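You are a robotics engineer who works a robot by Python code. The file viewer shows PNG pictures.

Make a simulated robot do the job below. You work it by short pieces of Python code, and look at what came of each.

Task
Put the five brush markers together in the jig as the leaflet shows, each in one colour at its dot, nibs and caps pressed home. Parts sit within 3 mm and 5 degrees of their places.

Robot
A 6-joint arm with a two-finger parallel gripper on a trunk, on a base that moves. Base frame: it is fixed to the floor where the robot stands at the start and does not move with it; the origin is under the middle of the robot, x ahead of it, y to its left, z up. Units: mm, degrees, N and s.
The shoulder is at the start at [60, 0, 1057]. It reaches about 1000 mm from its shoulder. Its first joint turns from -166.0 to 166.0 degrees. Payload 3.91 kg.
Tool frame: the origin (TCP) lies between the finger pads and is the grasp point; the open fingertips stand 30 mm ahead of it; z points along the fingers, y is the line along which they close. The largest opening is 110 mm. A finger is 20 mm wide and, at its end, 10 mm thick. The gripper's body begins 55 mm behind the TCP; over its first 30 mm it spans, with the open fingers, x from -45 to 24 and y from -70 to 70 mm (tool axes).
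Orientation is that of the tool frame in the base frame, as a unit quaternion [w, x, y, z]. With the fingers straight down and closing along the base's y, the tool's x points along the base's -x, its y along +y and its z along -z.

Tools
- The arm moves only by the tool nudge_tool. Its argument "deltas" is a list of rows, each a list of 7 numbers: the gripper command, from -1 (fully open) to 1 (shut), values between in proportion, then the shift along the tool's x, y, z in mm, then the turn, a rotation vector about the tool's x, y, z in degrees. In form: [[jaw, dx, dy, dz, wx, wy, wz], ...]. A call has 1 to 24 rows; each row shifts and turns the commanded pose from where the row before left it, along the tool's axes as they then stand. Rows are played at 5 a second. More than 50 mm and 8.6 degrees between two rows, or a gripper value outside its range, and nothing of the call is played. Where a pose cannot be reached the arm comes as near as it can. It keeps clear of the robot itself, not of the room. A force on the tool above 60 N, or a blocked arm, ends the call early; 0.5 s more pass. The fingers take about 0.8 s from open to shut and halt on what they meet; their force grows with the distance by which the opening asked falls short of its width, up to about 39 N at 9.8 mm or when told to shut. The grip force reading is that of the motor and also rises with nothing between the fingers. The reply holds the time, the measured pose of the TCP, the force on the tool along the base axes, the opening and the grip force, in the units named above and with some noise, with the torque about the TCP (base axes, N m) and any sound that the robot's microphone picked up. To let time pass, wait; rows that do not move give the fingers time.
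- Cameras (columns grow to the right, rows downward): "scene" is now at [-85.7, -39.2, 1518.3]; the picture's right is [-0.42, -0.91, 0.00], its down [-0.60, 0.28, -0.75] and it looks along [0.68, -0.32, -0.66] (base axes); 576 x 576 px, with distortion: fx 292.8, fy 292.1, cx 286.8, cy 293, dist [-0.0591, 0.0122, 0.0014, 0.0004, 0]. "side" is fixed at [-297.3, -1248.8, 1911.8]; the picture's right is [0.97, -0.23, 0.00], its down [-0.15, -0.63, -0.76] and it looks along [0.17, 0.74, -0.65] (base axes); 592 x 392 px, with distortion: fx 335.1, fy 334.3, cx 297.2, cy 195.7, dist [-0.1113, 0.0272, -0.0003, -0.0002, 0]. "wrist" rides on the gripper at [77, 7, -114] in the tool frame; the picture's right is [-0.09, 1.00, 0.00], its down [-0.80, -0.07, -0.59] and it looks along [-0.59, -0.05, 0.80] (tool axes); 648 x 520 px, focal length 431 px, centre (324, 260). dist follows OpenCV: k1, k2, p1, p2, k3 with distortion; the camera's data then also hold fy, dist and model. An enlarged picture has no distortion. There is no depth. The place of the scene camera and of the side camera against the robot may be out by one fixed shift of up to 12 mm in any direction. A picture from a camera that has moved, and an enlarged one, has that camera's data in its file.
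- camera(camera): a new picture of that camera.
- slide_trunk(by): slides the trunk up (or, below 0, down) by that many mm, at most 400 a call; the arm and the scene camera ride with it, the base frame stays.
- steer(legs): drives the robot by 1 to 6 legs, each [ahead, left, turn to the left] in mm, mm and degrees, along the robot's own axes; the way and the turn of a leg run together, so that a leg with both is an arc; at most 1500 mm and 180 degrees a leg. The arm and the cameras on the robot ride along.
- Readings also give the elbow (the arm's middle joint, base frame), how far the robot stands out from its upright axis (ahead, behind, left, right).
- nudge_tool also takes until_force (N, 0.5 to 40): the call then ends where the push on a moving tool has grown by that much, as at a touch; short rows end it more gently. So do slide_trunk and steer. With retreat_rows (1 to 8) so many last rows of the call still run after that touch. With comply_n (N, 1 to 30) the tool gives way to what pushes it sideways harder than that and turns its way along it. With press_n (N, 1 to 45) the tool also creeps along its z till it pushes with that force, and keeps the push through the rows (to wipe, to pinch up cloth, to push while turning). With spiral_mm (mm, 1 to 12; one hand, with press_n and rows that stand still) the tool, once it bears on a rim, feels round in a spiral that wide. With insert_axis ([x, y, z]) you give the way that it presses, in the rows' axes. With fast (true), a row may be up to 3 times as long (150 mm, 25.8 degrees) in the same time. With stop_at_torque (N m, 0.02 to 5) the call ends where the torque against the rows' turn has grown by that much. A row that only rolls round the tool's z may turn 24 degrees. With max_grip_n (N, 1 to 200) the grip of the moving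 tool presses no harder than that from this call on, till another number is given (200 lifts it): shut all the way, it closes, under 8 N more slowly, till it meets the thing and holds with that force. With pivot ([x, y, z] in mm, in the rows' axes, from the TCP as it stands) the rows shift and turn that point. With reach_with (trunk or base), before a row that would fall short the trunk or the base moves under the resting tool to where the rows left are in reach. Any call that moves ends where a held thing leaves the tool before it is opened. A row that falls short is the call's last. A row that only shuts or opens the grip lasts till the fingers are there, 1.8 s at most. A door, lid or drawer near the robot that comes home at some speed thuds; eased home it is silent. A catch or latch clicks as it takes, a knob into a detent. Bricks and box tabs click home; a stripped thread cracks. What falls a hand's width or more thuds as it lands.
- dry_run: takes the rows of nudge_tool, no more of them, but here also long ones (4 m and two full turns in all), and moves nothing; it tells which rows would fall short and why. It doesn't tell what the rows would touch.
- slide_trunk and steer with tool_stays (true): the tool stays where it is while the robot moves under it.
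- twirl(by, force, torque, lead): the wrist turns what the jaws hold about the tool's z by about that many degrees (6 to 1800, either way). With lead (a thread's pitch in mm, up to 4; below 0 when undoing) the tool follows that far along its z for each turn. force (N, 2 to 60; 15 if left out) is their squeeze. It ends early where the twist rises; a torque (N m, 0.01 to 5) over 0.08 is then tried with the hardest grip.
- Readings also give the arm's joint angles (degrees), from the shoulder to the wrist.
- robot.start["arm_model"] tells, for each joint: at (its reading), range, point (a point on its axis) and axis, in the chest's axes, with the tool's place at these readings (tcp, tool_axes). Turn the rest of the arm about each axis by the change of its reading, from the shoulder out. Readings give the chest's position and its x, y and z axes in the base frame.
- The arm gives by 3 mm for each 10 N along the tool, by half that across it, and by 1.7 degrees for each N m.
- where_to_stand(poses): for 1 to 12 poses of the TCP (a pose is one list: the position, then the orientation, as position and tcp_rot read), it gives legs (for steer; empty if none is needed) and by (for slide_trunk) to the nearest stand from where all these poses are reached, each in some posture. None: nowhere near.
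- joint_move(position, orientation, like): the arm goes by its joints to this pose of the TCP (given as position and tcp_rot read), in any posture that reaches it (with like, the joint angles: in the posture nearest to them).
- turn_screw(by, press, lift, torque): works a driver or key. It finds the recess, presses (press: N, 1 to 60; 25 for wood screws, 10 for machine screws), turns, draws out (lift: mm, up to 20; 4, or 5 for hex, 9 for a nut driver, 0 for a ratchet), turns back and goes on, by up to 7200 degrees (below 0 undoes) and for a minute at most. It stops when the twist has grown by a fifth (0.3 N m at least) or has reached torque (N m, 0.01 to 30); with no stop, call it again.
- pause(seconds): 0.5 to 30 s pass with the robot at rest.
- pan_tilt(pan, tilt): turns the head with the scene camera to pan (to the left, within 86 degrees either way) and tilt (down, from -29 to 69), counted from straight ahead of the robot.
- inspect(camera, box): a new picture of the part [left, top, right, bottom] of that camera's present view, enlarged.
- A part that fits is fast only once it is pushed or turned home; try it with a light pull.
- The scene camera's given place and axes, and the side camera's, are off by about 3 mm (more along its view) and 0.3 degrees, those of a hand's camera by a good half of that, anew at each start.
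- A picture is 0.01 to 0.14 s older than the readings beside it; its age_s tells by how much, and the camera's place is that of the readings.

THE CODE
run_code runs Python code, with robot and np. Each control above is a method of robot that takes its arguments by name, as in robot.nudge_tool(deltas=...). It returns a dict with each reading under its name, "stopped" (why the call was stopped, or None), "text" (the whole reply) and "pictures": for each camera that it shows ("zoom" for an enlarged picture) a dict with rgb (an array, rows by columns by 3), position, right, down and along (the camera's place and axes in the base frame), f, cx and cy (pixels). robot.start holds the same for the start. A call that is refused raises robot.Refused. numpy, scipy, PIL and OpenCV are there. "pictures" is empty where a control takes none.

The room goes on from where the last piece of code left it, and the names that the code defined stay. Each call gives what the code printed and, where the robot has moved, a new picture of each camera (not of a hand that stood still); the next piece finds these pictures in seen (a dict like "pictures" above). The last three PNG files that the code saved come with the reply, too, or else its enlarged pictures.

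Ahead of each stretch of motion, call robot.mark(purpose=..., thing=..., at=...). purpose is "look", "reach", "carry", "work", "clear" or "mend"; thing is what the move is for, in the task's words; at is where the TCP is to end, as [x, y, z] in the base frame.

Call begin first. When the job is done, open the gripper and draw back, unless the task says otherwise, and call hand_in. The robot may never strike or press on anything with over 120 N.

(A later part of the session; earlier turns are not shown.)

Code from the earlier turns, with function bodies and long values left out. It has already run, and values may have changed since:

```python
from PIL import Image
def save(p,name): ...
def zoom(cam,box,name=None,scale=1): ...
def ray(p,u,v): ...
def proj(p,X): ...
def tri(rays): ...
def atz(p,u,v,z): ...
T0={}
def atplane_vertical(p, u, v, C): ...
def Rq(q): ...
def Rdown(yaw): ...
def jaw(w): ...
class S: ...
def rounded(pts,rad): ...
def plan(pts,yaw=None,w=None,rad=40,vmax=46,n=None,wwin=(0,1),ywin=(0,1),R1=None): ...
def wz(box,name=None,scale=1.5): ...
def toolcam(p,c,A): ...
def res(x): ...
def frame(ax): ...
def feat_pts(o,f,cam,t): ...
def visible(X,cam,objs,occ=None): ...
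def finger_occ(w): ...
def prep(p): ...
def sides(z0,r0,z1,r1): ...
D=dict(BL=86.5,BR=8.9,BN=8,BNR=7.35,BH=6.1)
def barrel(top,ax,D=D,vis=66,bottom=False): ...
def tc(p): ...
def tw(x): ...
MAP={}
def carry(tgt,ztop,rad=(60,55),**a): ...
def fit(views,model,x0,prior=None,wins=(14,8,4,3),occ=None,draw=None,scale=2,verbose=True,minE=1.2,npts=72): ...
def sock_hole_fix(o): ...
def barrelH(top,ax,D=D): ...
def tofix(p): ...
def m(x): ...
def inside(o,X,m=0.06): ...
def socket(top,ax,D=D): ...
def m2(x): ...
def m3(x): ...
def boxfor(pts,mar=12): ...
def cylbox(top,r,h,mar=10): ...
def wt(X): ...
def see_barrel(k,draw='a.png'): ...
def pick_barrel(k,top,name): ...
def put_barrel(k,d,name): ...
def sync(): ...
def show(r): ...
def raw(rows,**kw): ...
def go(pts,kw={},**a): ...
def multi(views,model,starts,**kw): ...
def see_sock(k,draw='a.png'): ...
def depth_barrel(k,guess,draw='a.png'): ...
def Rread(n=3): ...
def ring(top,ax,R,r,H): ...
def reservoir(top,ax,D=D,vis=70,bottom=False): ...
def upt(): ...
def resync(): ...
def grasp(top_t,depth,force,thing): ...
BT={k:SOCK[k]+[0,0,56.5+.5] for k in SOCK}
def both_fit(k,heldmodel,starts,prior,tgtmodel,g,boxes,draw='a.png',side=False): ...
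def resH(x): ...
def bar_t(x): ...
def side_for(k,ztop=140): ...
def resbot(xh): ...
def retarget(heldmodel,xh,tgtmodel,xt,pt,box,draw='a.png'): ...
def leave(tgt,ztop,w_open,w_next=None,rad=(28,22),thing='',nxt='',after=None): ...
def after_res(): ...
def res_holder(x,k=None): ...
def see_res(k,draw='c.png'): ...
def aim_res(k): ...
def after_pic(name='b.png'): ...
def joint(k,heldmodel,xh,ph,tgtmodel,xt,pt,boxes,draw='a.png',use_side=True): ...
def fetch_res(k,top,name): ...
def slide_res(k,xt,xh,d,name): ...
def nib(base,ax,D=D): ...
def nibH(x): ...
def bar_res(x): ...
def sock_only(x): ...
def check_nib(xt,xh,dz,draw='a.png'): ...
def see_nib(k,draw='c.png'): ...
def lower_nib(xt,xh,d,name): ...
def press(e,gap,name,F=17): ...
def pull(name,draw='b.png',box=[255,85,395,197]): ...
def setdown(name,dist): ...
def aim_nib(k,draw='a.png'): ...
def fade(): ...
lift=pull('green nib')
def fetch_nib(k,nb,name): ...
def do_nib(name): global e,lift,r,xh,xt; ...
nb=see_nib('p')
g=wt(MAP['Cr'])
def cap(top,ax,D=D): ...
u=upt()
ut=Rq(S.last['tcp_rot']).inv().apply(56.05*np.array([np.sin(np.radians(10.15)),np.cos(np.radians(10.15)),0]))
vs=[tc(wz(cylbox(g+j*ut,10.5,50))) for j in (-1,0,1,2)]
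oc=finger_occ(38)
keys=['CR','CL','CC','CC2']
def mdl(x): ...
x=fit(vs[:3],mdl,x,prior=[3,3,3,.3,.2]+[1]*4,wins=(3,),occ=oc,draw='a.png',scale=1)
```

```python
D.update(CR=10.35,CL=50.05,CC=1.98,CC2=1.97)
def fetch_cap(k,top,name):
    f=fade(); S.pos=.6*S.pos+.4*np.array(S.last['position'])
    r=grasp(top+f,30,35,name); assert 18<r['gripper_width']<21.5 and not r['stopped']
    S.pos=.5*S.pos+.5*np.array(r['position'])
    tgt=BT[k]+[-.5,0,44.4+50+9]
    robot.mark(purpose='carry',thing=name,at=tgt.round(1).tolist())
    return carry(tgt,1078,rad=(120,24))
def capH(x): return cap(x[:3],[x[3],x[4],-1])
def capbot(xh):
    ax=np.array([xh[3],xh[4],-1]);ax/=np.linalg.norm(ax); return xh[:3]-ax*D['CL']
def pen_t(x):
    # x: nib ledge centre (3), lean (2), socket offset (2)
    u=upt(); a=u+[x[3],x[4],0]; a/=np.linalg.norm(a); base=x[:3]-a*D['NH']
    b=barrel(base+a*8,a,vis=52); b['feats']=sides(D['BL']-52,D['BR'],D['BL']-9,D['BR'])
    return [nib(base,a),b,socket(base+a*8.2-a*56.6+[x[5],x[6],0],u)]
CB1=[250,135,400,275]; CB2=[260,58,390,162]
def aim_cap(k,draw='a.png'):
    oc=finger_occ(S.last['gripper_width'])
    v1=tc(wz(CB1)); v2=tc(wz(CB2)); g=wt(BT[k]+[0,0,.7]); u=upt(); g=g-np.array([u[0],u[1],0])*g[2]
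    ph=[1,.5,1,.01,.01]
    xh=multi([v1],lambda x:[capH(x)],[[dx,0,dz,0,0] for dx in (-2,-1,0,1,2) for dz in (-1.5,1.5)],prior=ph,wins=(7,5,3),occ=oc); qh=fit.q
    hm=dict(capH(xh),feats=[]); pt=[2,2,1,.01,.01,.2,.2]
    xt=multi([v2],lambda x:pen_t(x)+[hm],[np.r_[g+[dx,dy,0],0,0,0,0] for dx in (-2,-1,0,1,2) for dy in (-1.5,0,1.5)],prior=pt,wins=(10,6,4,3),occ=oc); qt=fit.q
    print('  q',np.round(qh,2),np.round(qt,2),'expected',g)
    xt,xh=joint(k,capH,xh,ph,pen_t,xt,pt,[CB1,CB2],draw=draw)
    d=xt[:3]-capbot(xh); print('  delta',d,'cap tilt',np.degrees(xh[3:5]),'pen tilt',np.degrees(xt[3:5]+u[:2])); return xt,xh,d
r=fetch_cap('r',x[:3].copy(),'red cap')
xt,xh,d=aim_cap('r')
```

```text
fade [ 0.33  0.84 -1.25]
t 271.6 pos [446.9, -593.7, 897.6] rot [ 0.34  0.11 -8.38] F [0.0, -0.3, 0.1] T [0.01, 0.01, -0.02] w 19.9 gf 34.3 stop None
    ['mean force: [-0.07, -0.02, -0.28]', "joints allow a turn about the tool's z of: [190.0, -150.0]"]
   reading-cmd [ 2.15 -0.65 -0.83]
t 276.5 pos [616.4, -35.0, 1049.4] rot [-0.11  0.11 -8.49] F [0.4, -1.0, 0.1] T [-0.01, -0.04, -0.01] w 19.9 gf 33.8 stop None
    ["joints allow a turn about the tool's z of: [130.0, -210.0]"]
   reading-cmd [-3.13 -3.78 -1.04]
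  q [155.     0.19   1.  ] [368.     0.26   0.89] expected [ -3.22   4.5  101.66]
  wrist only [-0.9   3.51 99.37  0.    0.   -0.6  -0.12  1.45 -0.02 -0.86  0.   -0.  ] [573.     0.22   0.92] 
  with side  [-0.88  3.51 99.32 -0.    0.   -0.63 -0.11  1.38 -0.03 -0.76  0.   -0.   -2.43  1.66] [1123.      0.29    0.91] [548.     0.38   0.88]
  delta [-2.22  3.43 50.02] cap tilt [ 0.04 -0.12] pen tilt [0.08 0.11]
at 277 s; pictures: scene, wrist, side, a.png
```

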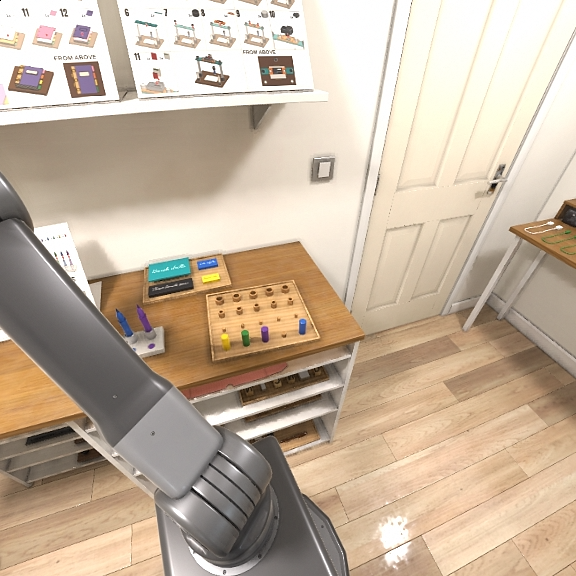

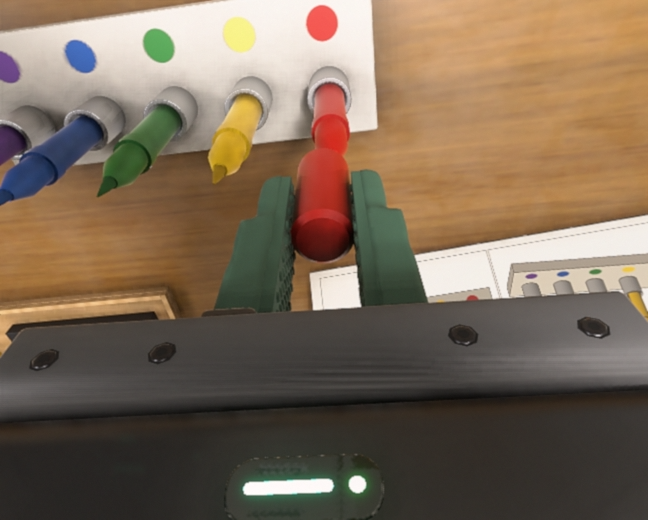

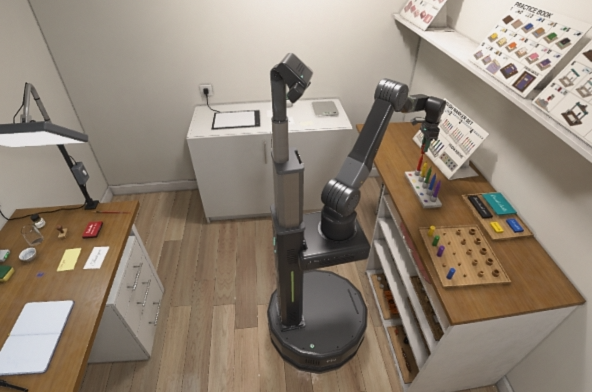

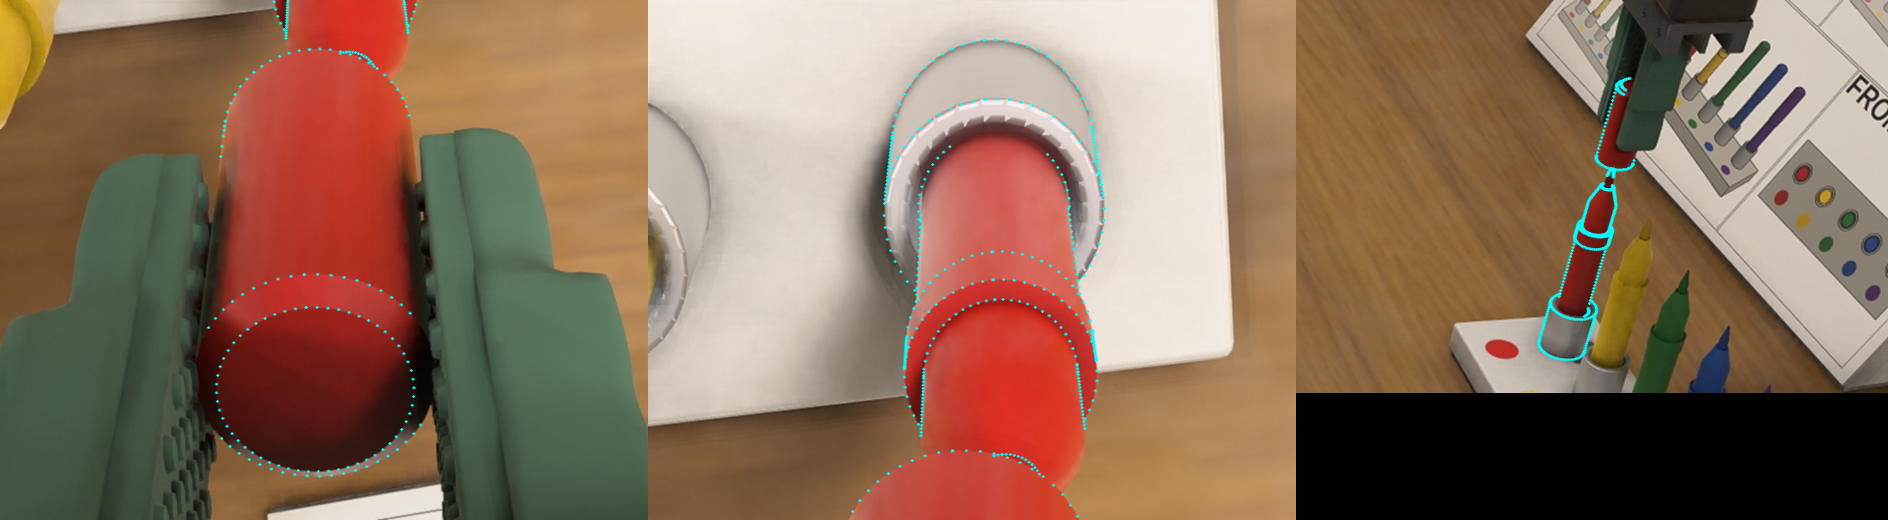

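```python
def check_cap(xt,xh,dz,draw='a.png'):
    oc=finger_occ(S.last['gripper_width']); v1=tc(wz(CB1)); v2=tc(wz([255,70,395,182]))
    ph=[.5,.3,1,.01,.01]
    xh2=multi([v1],lambda x:[capH(x)],[xh+[0,0,z,0,0] for z in (0,-1.5)],prior=ph,wins=(6,4,3),occ=oc); qh=fit.q
    hm=dict(capH(xh2),feats=[]); b=capbot(xh2)
    st=[np.r_[b[0]+dx,b[1]+dy,xt[2]-dz,xt[3:]] for dx,dy in ((0,0),(1.2,1.2),(-1.2,1.2),(1.2,-1.2),(-1.2,-1.2))]
    pt=[2,2,1.5,.01,.01,.2,.2]
    x=multi([v2],lambda x:pen_t(x)+[hm],st,prior=pt,wins=(10,6,4,3),occ=oc); qt=fit.q
    x=fit([v1,v2],lambda x:pen_t(x[:7])+[capH(x[7:])],np.r_[x,xh2],prior=pt+ph,wins=(4,3),occ=oc,draw=draw,scale=1.2)
    e=x[:3]-capbot(x[7:]); print('  q',np.round(qh,2),np.round(qt,2),'ledge - cap rim',e); return x[:7],x[7:],e
def lower_cap(xt,xh,d,name,stop=19.5):
    robot.mark(purpose='carry',thing=name,at=tw([d[0],d[1],d[2]-stop]).round(1).tolist())
    L=d[2]-stop; z0=S.last['position'][2]; rest=(L-2.5-4.5-3.5-2)/3
    rows=[[1,d[0]*.55,d[1]*.55,2.5,0,0,0],[1,d[0]*.4,d[1]*.4,4.5,0,0,0]]+[[1,0,0,z,0,0,0] for z in (rest,rest,rest,3.5,2)]
    r=raw(rows,until_force=4)
    return check_cap(xt,xh,z0-r['position'][2])
f=fade()
xt,xh,e=lower_cap(xt,xh,d+[f[0],f[1],f[2]*.5],'red cap')
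```

```text
fade [ 1.22 -2.02  0.5 ]
t 278.4 pos [619.7, -32.8, 1019.5] rot [-0.11  0.11 -8.49] F [0.2, -0.3, -0.3] T [-0.02, 0.0, -0.03] w 19.9 gf 34.0 stop None
    ["joints allow a turn about the tool's z of: [130.0, -210.0]"]
   reading-cmd [-0.97 -2.77 -0.17]
  fit [ 1.89  0.2  71.   -0.    0.   -0.82 -0.13  1.45 -0.02 -0.86  0.   -0.  ] n 596 med 0.24 inl 0.92
  q [155.     0.19   1.  ] [326.     0.26   0.87] ledge - cap rim [ 0.49  0.14 21.81]
at 278 s; pictures: scene, wrist, side, a.png
```

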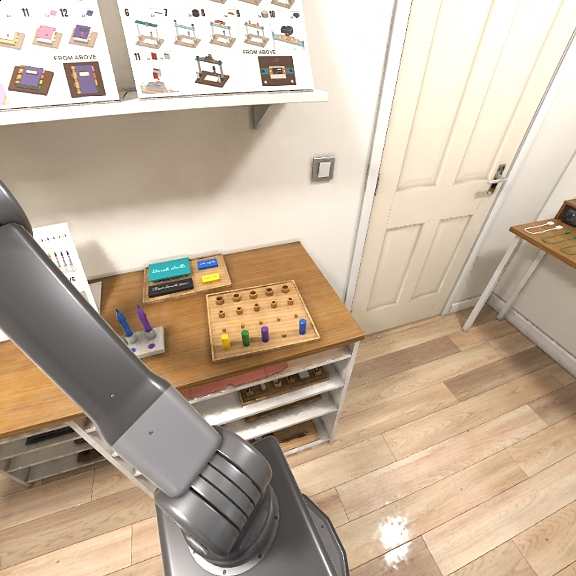

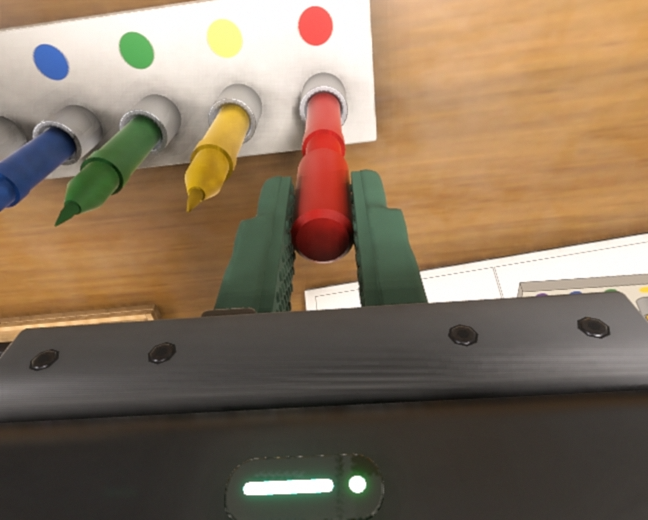

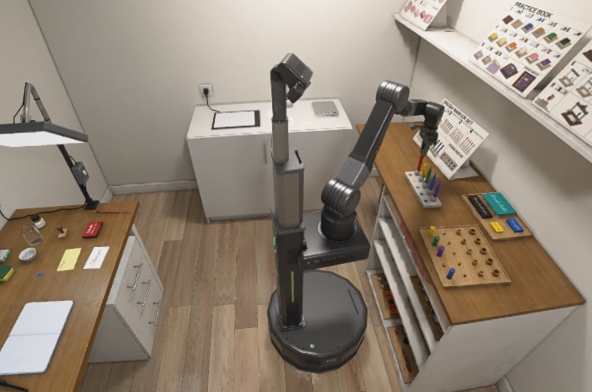

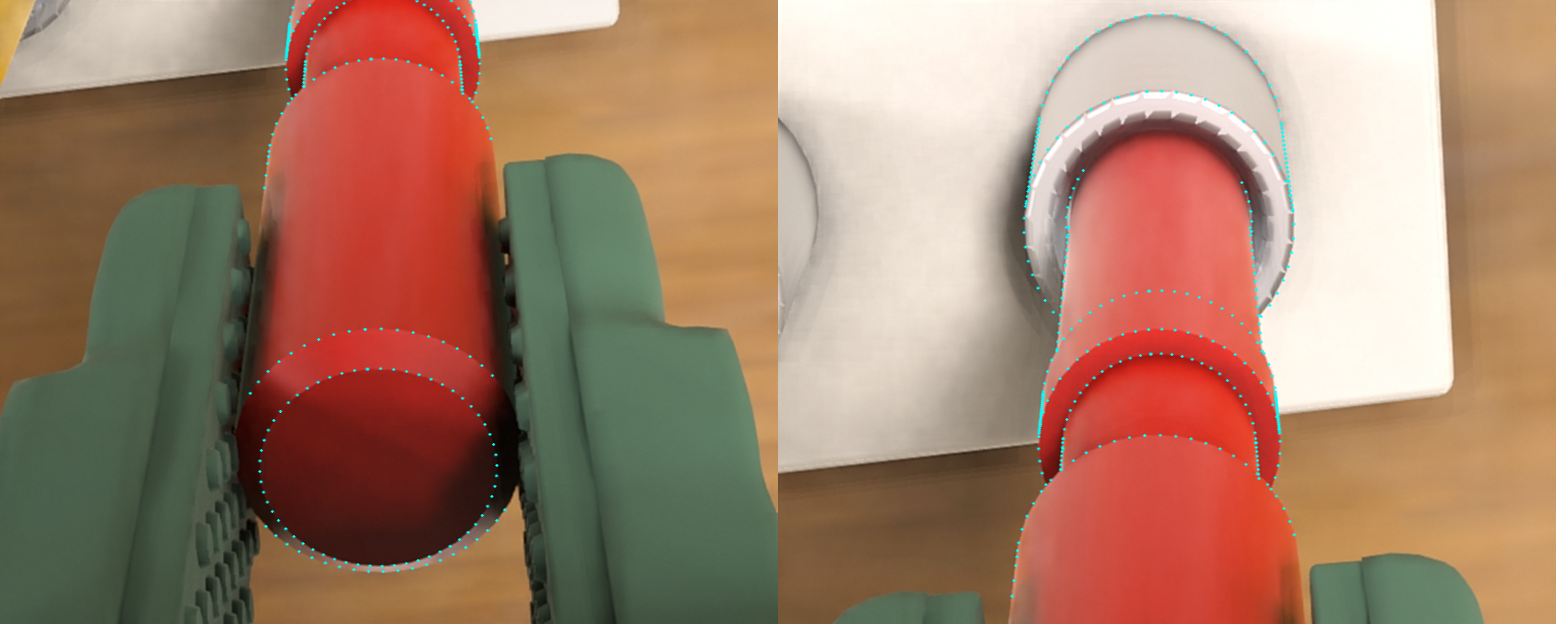

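```python
def press_cap(e,name,F=18):
    robot.mark(purpose='work',thing=name,at=tw(e).round(1).tolist())
    z0=S.last['position'][2]; L=e[2]; a=(L-4-1.5-2.5)/4
    rows=[[1,e[0]*.7,e[1]*.7,1.5,0,0,0]]+[[1,0,0,z,0,0,0] for z in [a,a,a,a,2.5]+[1.4]*10]
    r=raw(rows,until_force=F); return r,z0-r['position'][2]
r,went=press_cap(e,'red cap'); print(went)
xt,xh,e=check_cap(xt,xh,went,draw='c.png')
ps=side_for('r'); Image.fromarray(ps['rgb'][60:393,180:450]).resize((1080,1332),Image.LANCZOS).save('b.png')
```

```text
t 282.3 pos [620.2, -31.1, 997.3] rot [-0.11  0.23 -8.49] F [-0.7, -0.7, 1.9] T [-0.1, 0.09, 0.0] w 19.9 gf 34.2 stop stopped in row 16: the force on the tool changed by as much as was asked; the commanded pose now lies on the row's line, as far along as the tool got
    ["joints allow a turn about the tool's z of: [130.0, -210.0]", 'heard: snap', "stopped in row 16: the force on the tool changed by as much as was asked; the commanded pose now lies on the row's line, as far along as the tool got"]
   reading-cmd [-0.15 -1.22  0.  ]
22.200000000000045
  fit [ 1.16 -0.03 49.9  -0.02  0.01 -0.61 -0.7   1.5   0.01 -0.96 -0.    0.  ] n 423 med 0.22 inl 0.92
  q [135.     0.2    0.99] [224.     0.28   0.86] ledge - cap rim [-0.45 -0.01  0.81]
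at 282 s; pictures: scene, wrist, side, c.png, b.png
```

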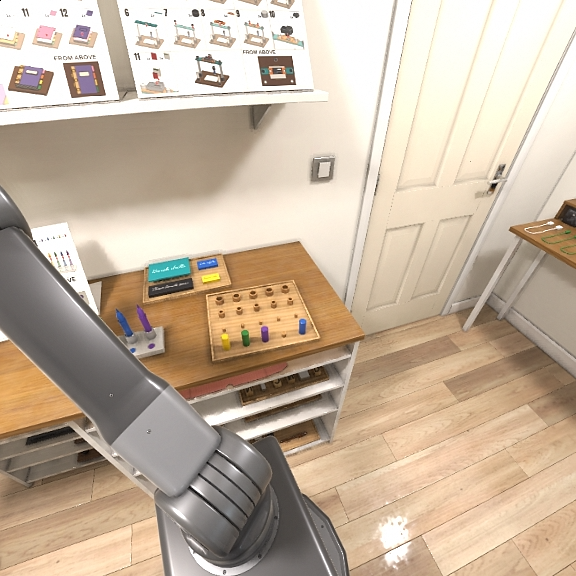

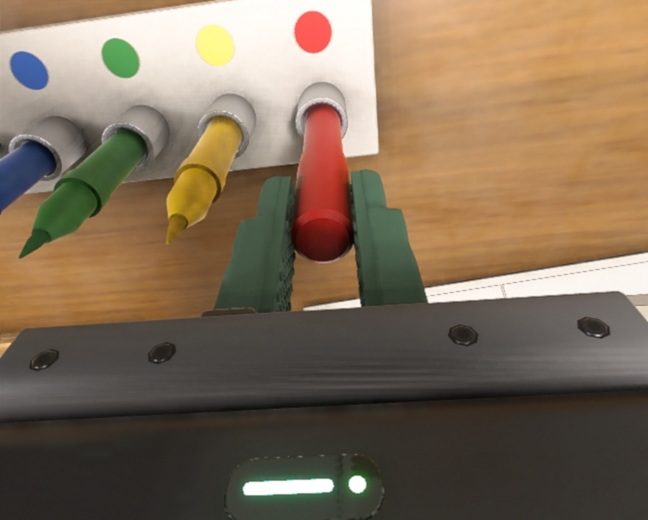

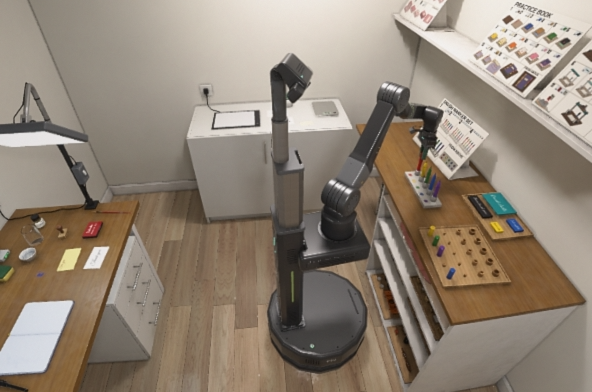

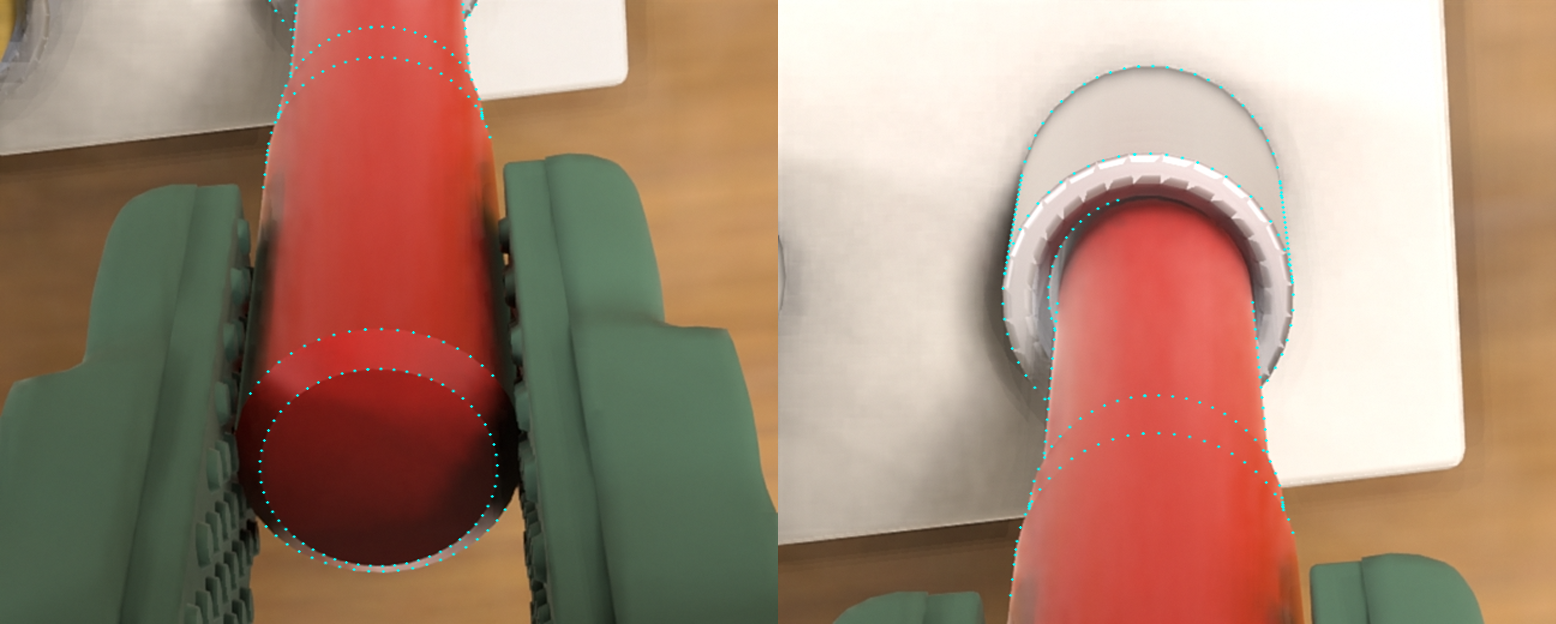

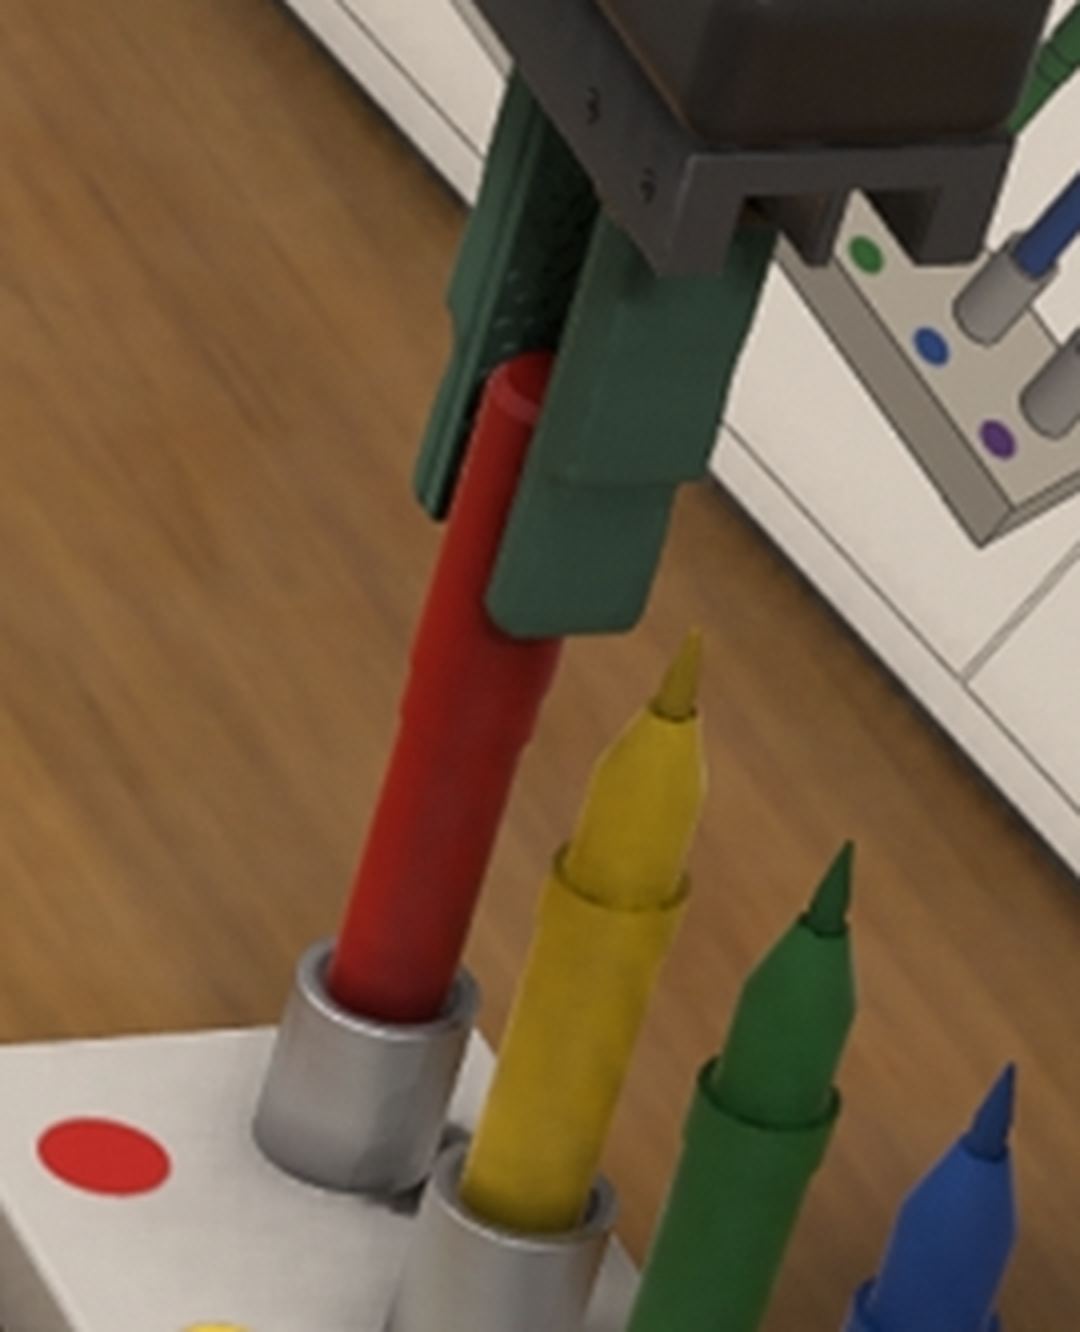

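```python
lift=pull('red cap',box=[255,70,395,182])
```

```text
t 283.8 pos [619.9, -32.0, 1002.4] rot [-0.11  0.11 -8.49] F [0.5, -1.1, 1.1] T [-0.09, -0.03, -0.01] w 19.9 gf 33.6 stop None
    ["joints allow a turn about the tool's z of: [130.0, -210.0]"]
   reading-cmd [-0.45 -2.12 -0.5 ]
  lifted 5.100000000000023
at 284 s; pictures: scene, wrist, side, b.png
```

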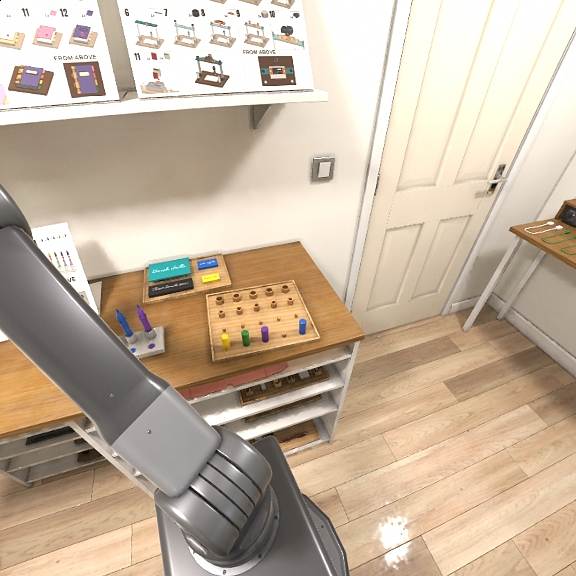

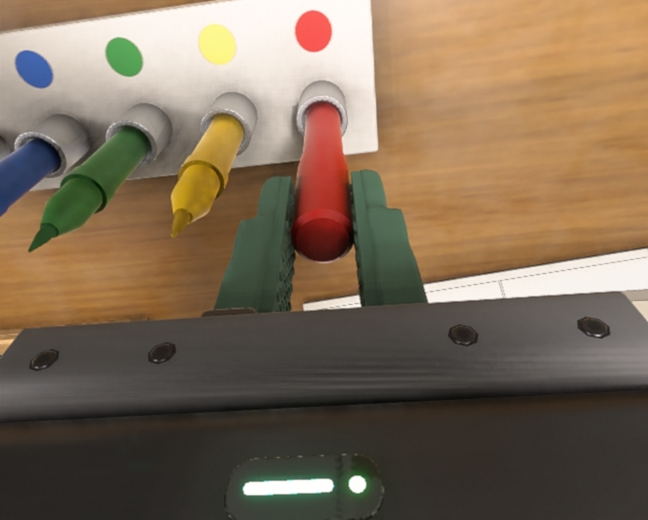

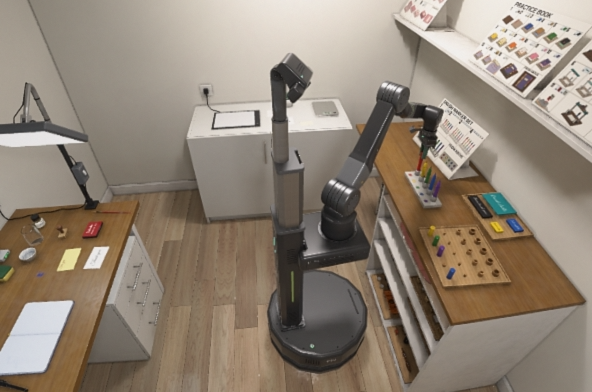

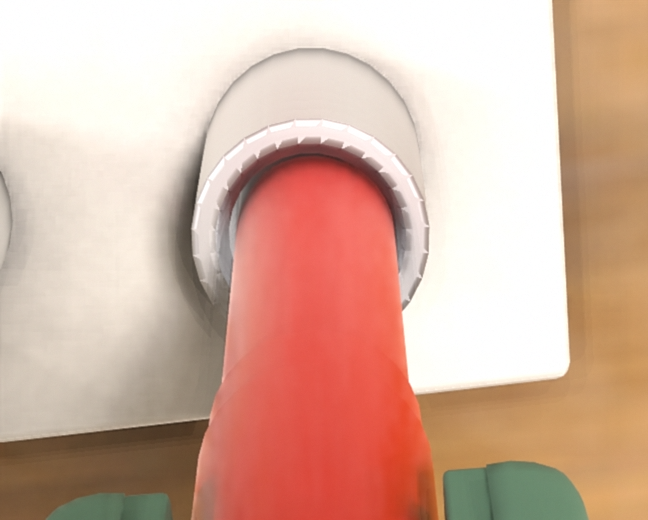

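```python
def see_cap(k,draw='c.png'):
    g=wt(MAP['C'+k]); u=upt(); p=tc(wz(cylbox(g,10.5,50))); oc=finger_occ(S.last['gripper_width'])
    m_=lambda x:[capH(x)]; pr=[3,3,1,.003,.003]
    x=multi([p],m_,[np.r_[g+[dx,dy,0],u[:2]] for dx in (-2,-1,0,1,2) for dy in (-1.5,0,1.5)],prior=pr,wins=(10,6,4,3),occ=oc)
    x=fit([p],m_,x,prior=pr,wins=(3,),occ=oc,draw=draw,scale=1.2)
    print('  expected',g,'found',x[:3]); return x[:3]
for k in 'rygbp': MAP['C'+k]=MAP['C'+k]+[.8,.5,.5]
def next_cap(prev,k,name):
    global xt,xh,d,r
    r=setdown(prev,lift)
    r=leave(MAP['C'+k]+[0,0,48],1064,38,rad=(22,90),thing=prev,nxt=name)
    top=see_cap(k)
    assert fit.q[2]>.88 and np.abs(top[:2]).max()<7
    r=fetch_cap(k,top,name)
    xt,xh,d=aim_cap(k)
next_cap('red cap','y','yellow cap')
```

```text
t 285.3 pos [620.1, -30.4, 998.3] rot [-0.11  0.11 -8.49] F [0.1, -0.1, -0.3] T [-0.07, 0.02, 0.02] w 19.9 gf 34.1 stop stopped in row 5: the force on the tool changed by as much as was asked; the commanded pose now lies on the row's line, as far along as the tool got
    ["joints allow a turn about the tool's z of: [130.0, -210.0]", "stopped in row 5: the force on the tool changed by as much as was asked; the commanded pose now lies on the row's line, as far along as the tool got"]
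   reading-cmd [-0.25 -0.52  0.  ]
t 286.1 pos [619.9, -30.7, 998.2] rot [-0.11  0.23 -8.49] F [-0.2, 0.2, -0.3] T [0.05, 0.03, -0.01] w 37.7 gf 0.0 stop None
    ['mean force: [-0.13, -0.07, 0.21]', "joints allow a turn about the tool's z of: [130.0, -210.0]"]
t 290.2 pos [473.7, -428.5, 944.2] rot [ 0.    0.11 -8.49] F [-0.5, 0.9, 0.0] T [-0.01, 0.01, -0.01] w 37.7 gf 0.1 stop None
    ["joints allow a turn about the tool's z of: [170.0, -170.0]"]
   reading-cmd [ 0.38 -0.7  -1.8 ]
  fit [-0.29  0.88 45.85  0.   -0.  ] n 217 med 0.23 inl 1.0
  expected [ 0.48  0.63 46.2 ] found [-0.29  0.88 45.85]
  fade [-0.23 -0.3   0.86]
t 292.3 pos [474.5, -427.6, 897.8] rot [ 0.34  0.   -8.49] F [-0.2, -0.2, -0.2] T [0.04, 0.03, 0.01] w 19.9 gf 33.2 stop None
    ['mean force: [-0.11, -0.01, 0.2]', "joints allow a turn about the tool's z of: [170.0, -170.0]"]
   reading-cmd [ 0.43 -0.01 -0.76]
t 296.3 pos [612.8, -82.1, 1051.0] rot [ 0.23  0.   -8.49] F [1.1, 0.3, 0.2] T [-0.02, -0.01, 0.0] w 19.9 gf 33.3 stop None
    ["joints allow a turn about the tool's z of: [130.0, -210.0]"]
   reading-cmd [-0.65  1.16  0.56]
  q [150.     0.19   0.99] [382.     0.24   0.84] expected [ -1.34  -1.39 103.26]
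  wrist only [ -0.4   -0.64 101.41  -0.    -0.    -0.13  -0.41   0.5   -0.04   0.4   -0.     0.  ] [595.     0.2    0.89] 
  with side  [ -0.43  -0.64 101.51  -0.    -0.    -0.11  -0.4    0.53  -0.04   0.36  -0.     0.    -1.88   1.75] [1145.      0.22    0.89] [555.     0.26   0.87]
  delta [-1.14 -0.59 51.1 ] cap tilt [-0.2   0.02] pen tilt [-0.    0.19]
at 296 s; pictures: scene, wrist, side, c.png, a.png
```

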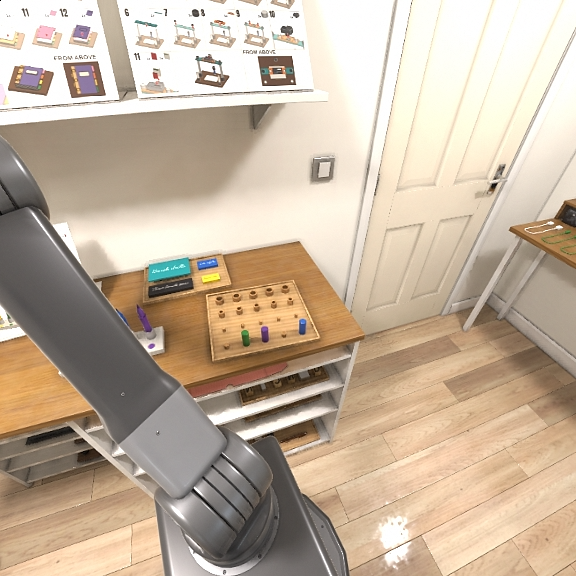

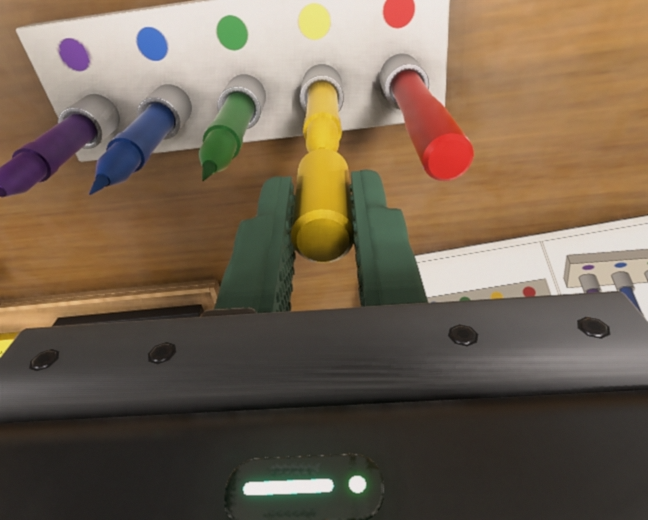

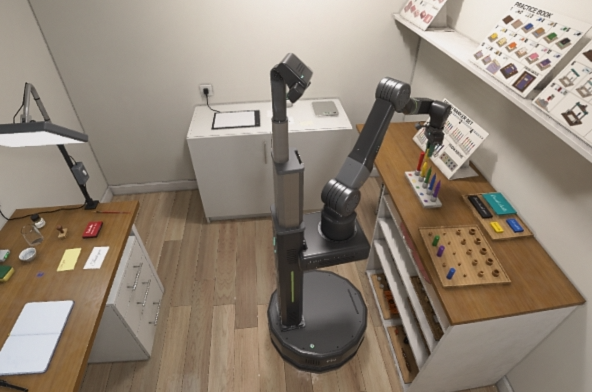

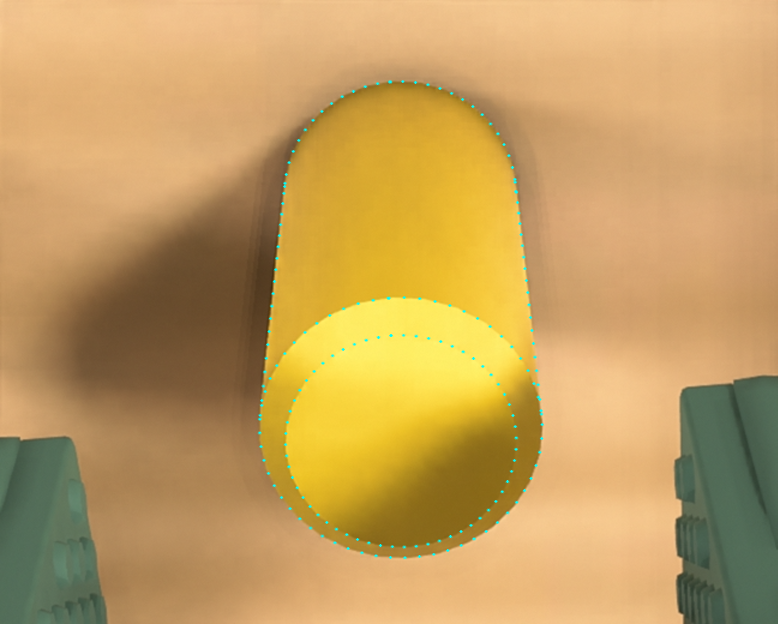

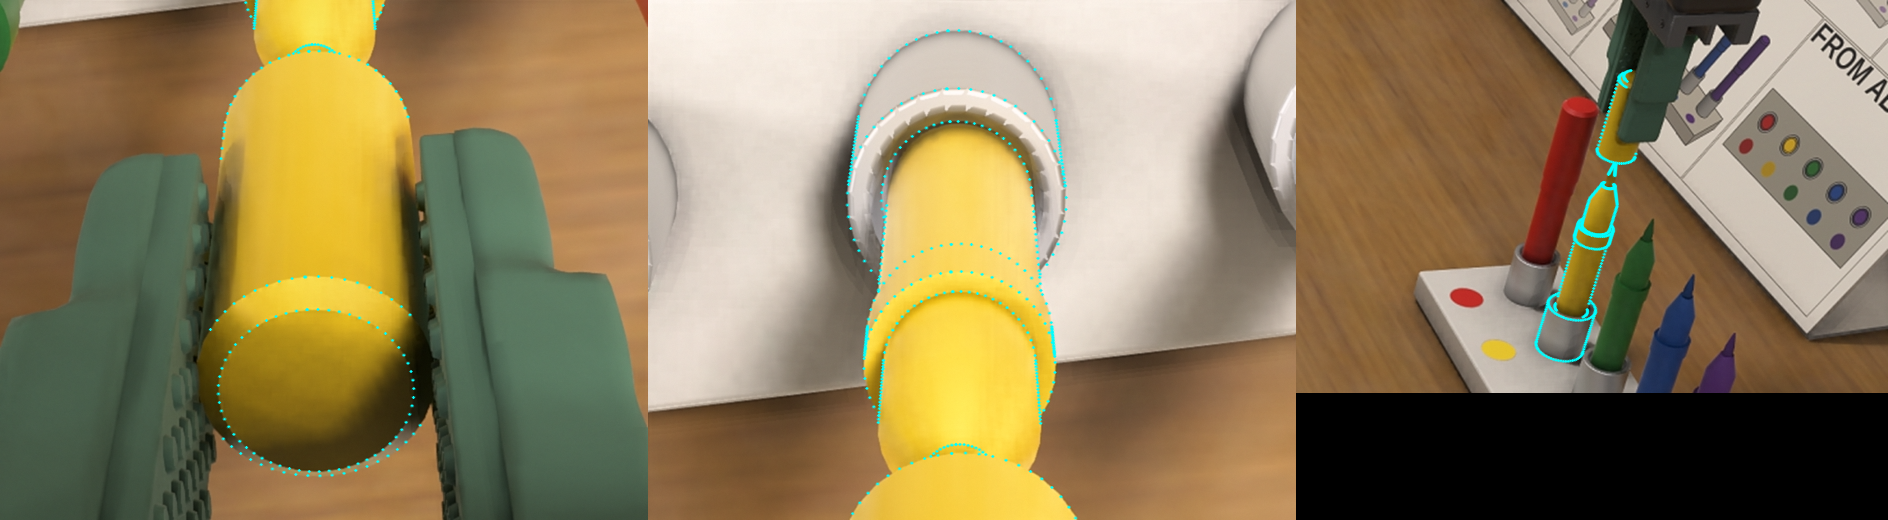

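```python
def do_cap(name):
    global xt,xh,e,lift,r
    f=fade(); dd=d+[f[0],f[1],f[2]*.5]
    robot.mark(purpose='work',thing=name,at=tw(dd).round(1).tolist())
    z0=S.last['position'][2]; a=(dd[2]-4-2.5-2.5-4.5)/6
    rows=[[1,dd[0]*.55,dd[1]*.55,2.5,0,0,0],[1,dd[0]*.4,dd[1]*.4,4.5,0,0,0]]+[[1,0,0,z,0,0,0] for z in [a]*6+[2.5]+[1.4]*11]
    r=raw(rows,until_force=18); went=z0-r['position'][2]; print('  went',went,'of',d[2])
    xt,xh,e=check_cap(xt,xh,went,draw='c.png')
    assert 'snap' in r['text'] and abs(e[2])<2
    lift=pull(name,box=[255,70,395,182])
do_cap('yellow cap')
```

```text
fade [ 0.39  0.51 -0.27]
t 301.4 pos [613.9, -84.1, 999.6] rot [ 0.34 -0.11 -8.49] F [-0.6, 0.9, 2.9] T [0.02, 0.07, 0.0] w 19.9 gf 33.3 stop stopped in row 20: the force on the tool changed by as much as was asked; the commanded pose now lies on the row's line, as far along as the tool got
    ["joints allow a turn about the tool's z of: [130.0, -210.0]", 'heard: snap', "stopped in row 20: the force on the tool changed by as much as was asked; the commanded pose now lies on the row's line, as far along as the tool got"]
   reading-cmd [-0.24 -0.65  0.  ]
  went 51.39999999999998 of 51.09931261484725
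  fit [ 0.66 -0.08 50.75 -0.01 -0.   -0.29 -0.29  0.59 -0.03  0.26 -0.01  0.  ] n 442 med 0.22 inl 0.9
  q [133.     0.18   1.  ] [244.     0.27   0.82] ledge - cap rim [-0.26  0.    0.44]
t 302.2 pos [613.3, -83.5, 1003.6] rot [ 0.34  0.   -8.49] F [0.5, 0.4, -0.8] T [0.02, 0.03, -0.02] w 19.9 gf 33.7 stop None
    ["joints allow a turn about the tool's z of: [130.0, -210.0]"]
   reading-cmd [-0.84 -0.05 -2.18]
  lifted 4.0
at 302 s; pictures: scene, wrist, side, c.png, b.png
```

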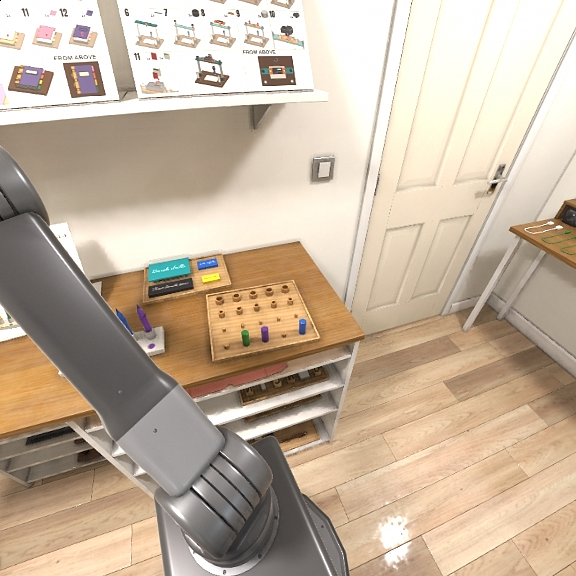

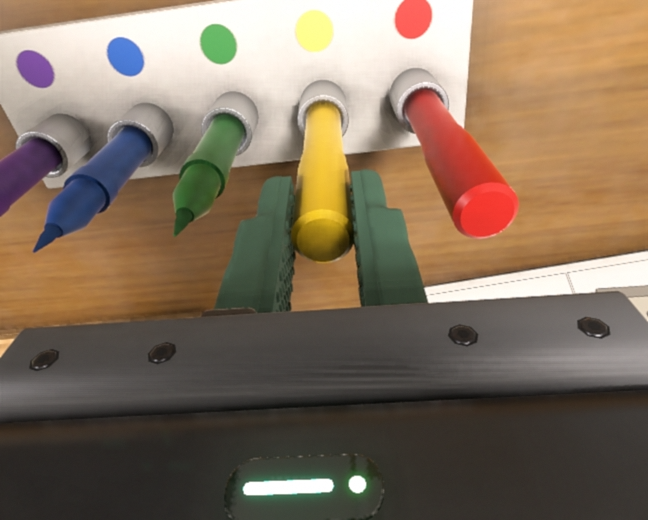

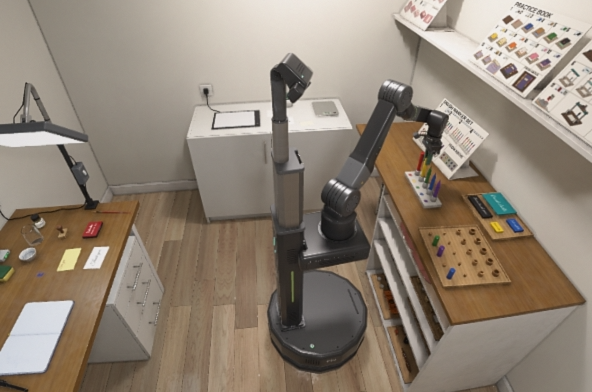

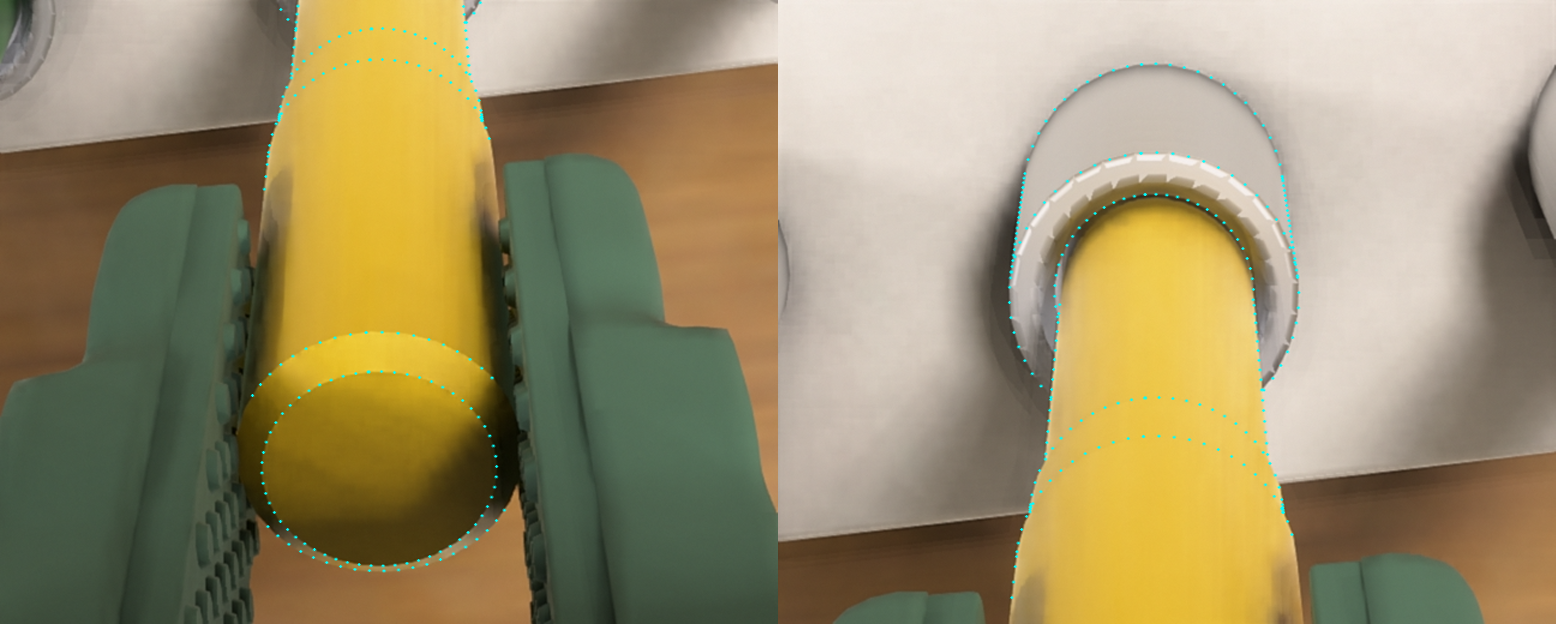

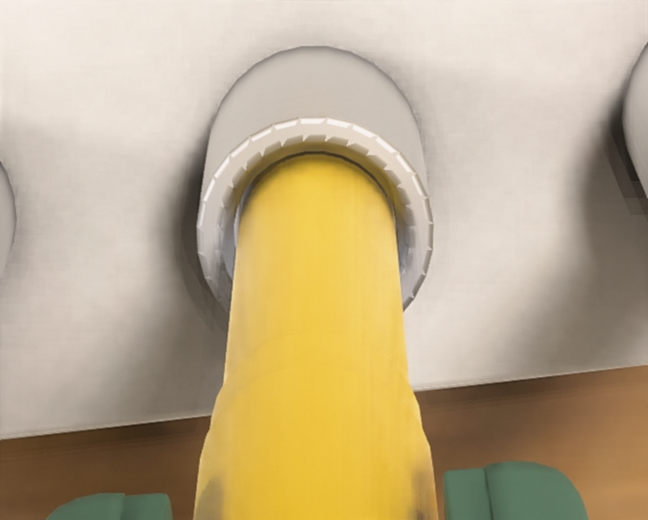

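```python
next_cap('yellow cap','g','green cap')
```

```text
t 304.1 pos [614.4, -83.9, 999.0] rot [ 0.34  0.   -8.49] F [0.7, -0.3, 1.0] T [-0.02, -0.01, -0.01] w 19.9 gf 33.7 stop stopped in row 7: the force on the tool changed by as much as was asked; the commanded pose now lies on the row's line, as far along as the tool got
    ["joints allow a turn about the tool's z of: [130.0, -210.0]", "stopped in row 7: the force on the tool changed by as much as was asked; the commanded pose now lies on the row's line, as far along as the tool got"]
   reading-cmd [ 0.26 -0.45  0.  ]
t 304.6 pos [613.6, -83.6, 1000.3] rot [ 0.23  0.   -8.49] F [-0.4, -1.2, -0.1] T [-0.02, 0.04, -0.01] w 38.0 gf 0.0 stop None
    ['mean force: [-0.36, -0.09, -0.19]', "joints allow a turn about the tool's z of: [130.0, -210.0]"]
t 308.8 pos [463.1, -483.6, 944.6] rot [ 0.34  0.   -8.49] F [-0.5, 0.3, 0.4] T [-0.01, 0.02, -0.01] w 38.0 gf 0.0 stop None
    ["joints allow a turn about the tool's z of: [170.0, -160.0]"]
   reading-cmd [-0.66 -0.32 -1.4 ]
  fit [-0.87  0.43 48.04  0.    0.  ] n 228 med 0.19 inl 1.0
  expected [-0.61  0.42 46.6 ] found [-0.87  0.43 48.04]
  fade [ 0.29 -0.2   0.67]
t 311.1 pos [463.3, -482.8, 898.1] rot [ 0.23 -0.11 -8.49] F [0.0, 0.1, -0.2] T [0.01, 0.01, -0.01] w 19.7 gf 33.3 stop None
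    ['mean force: [-0.17, -0.21, 0.2]', "joints allow a turn about the tool's z of: [170.0, -160.0]"]
   reading-cmd [-0.8   0.46  1.37]
t 315.1 pos [607.2, -135.7, 1049.7] rot [ 0.23  0.   -8.49] F [0.0, 1.1, 0.7] T [-0.01, -0.04, 0.02] w 19.7 gf 32.6 stop None
    ["joints allow a turn about the tool's z of: [130.0, -200.0]"]
   reading-cmd [-0.17 -0.39 -0.74]
  q [152.     0.14   0.99] [387.     0.27   0.83] expected [ -0.64   0.08 101.96]
  wrist only [  1.33   0.24 101.35   0.    -0.    -0.4    0.12   0.47  -0.03  -0.29   0.     0.  ] [602.     0.21   0.87] 
  with side  [  1.28   0.23 101.52  -0.    -0.    -0.31   0.16   0.45  -0.03  -0.26   0.     0.    -2.9    3.3 ] [1149.      0.28    0.88] [558.     0.43   0.86]
  delta [ 0.89  0.32 51.73] cap tilt [0.07 0.07] pen tilt [-0.05  0.17]
at 315 s; pictures: scene, wrist, side, c.png, a.png
```

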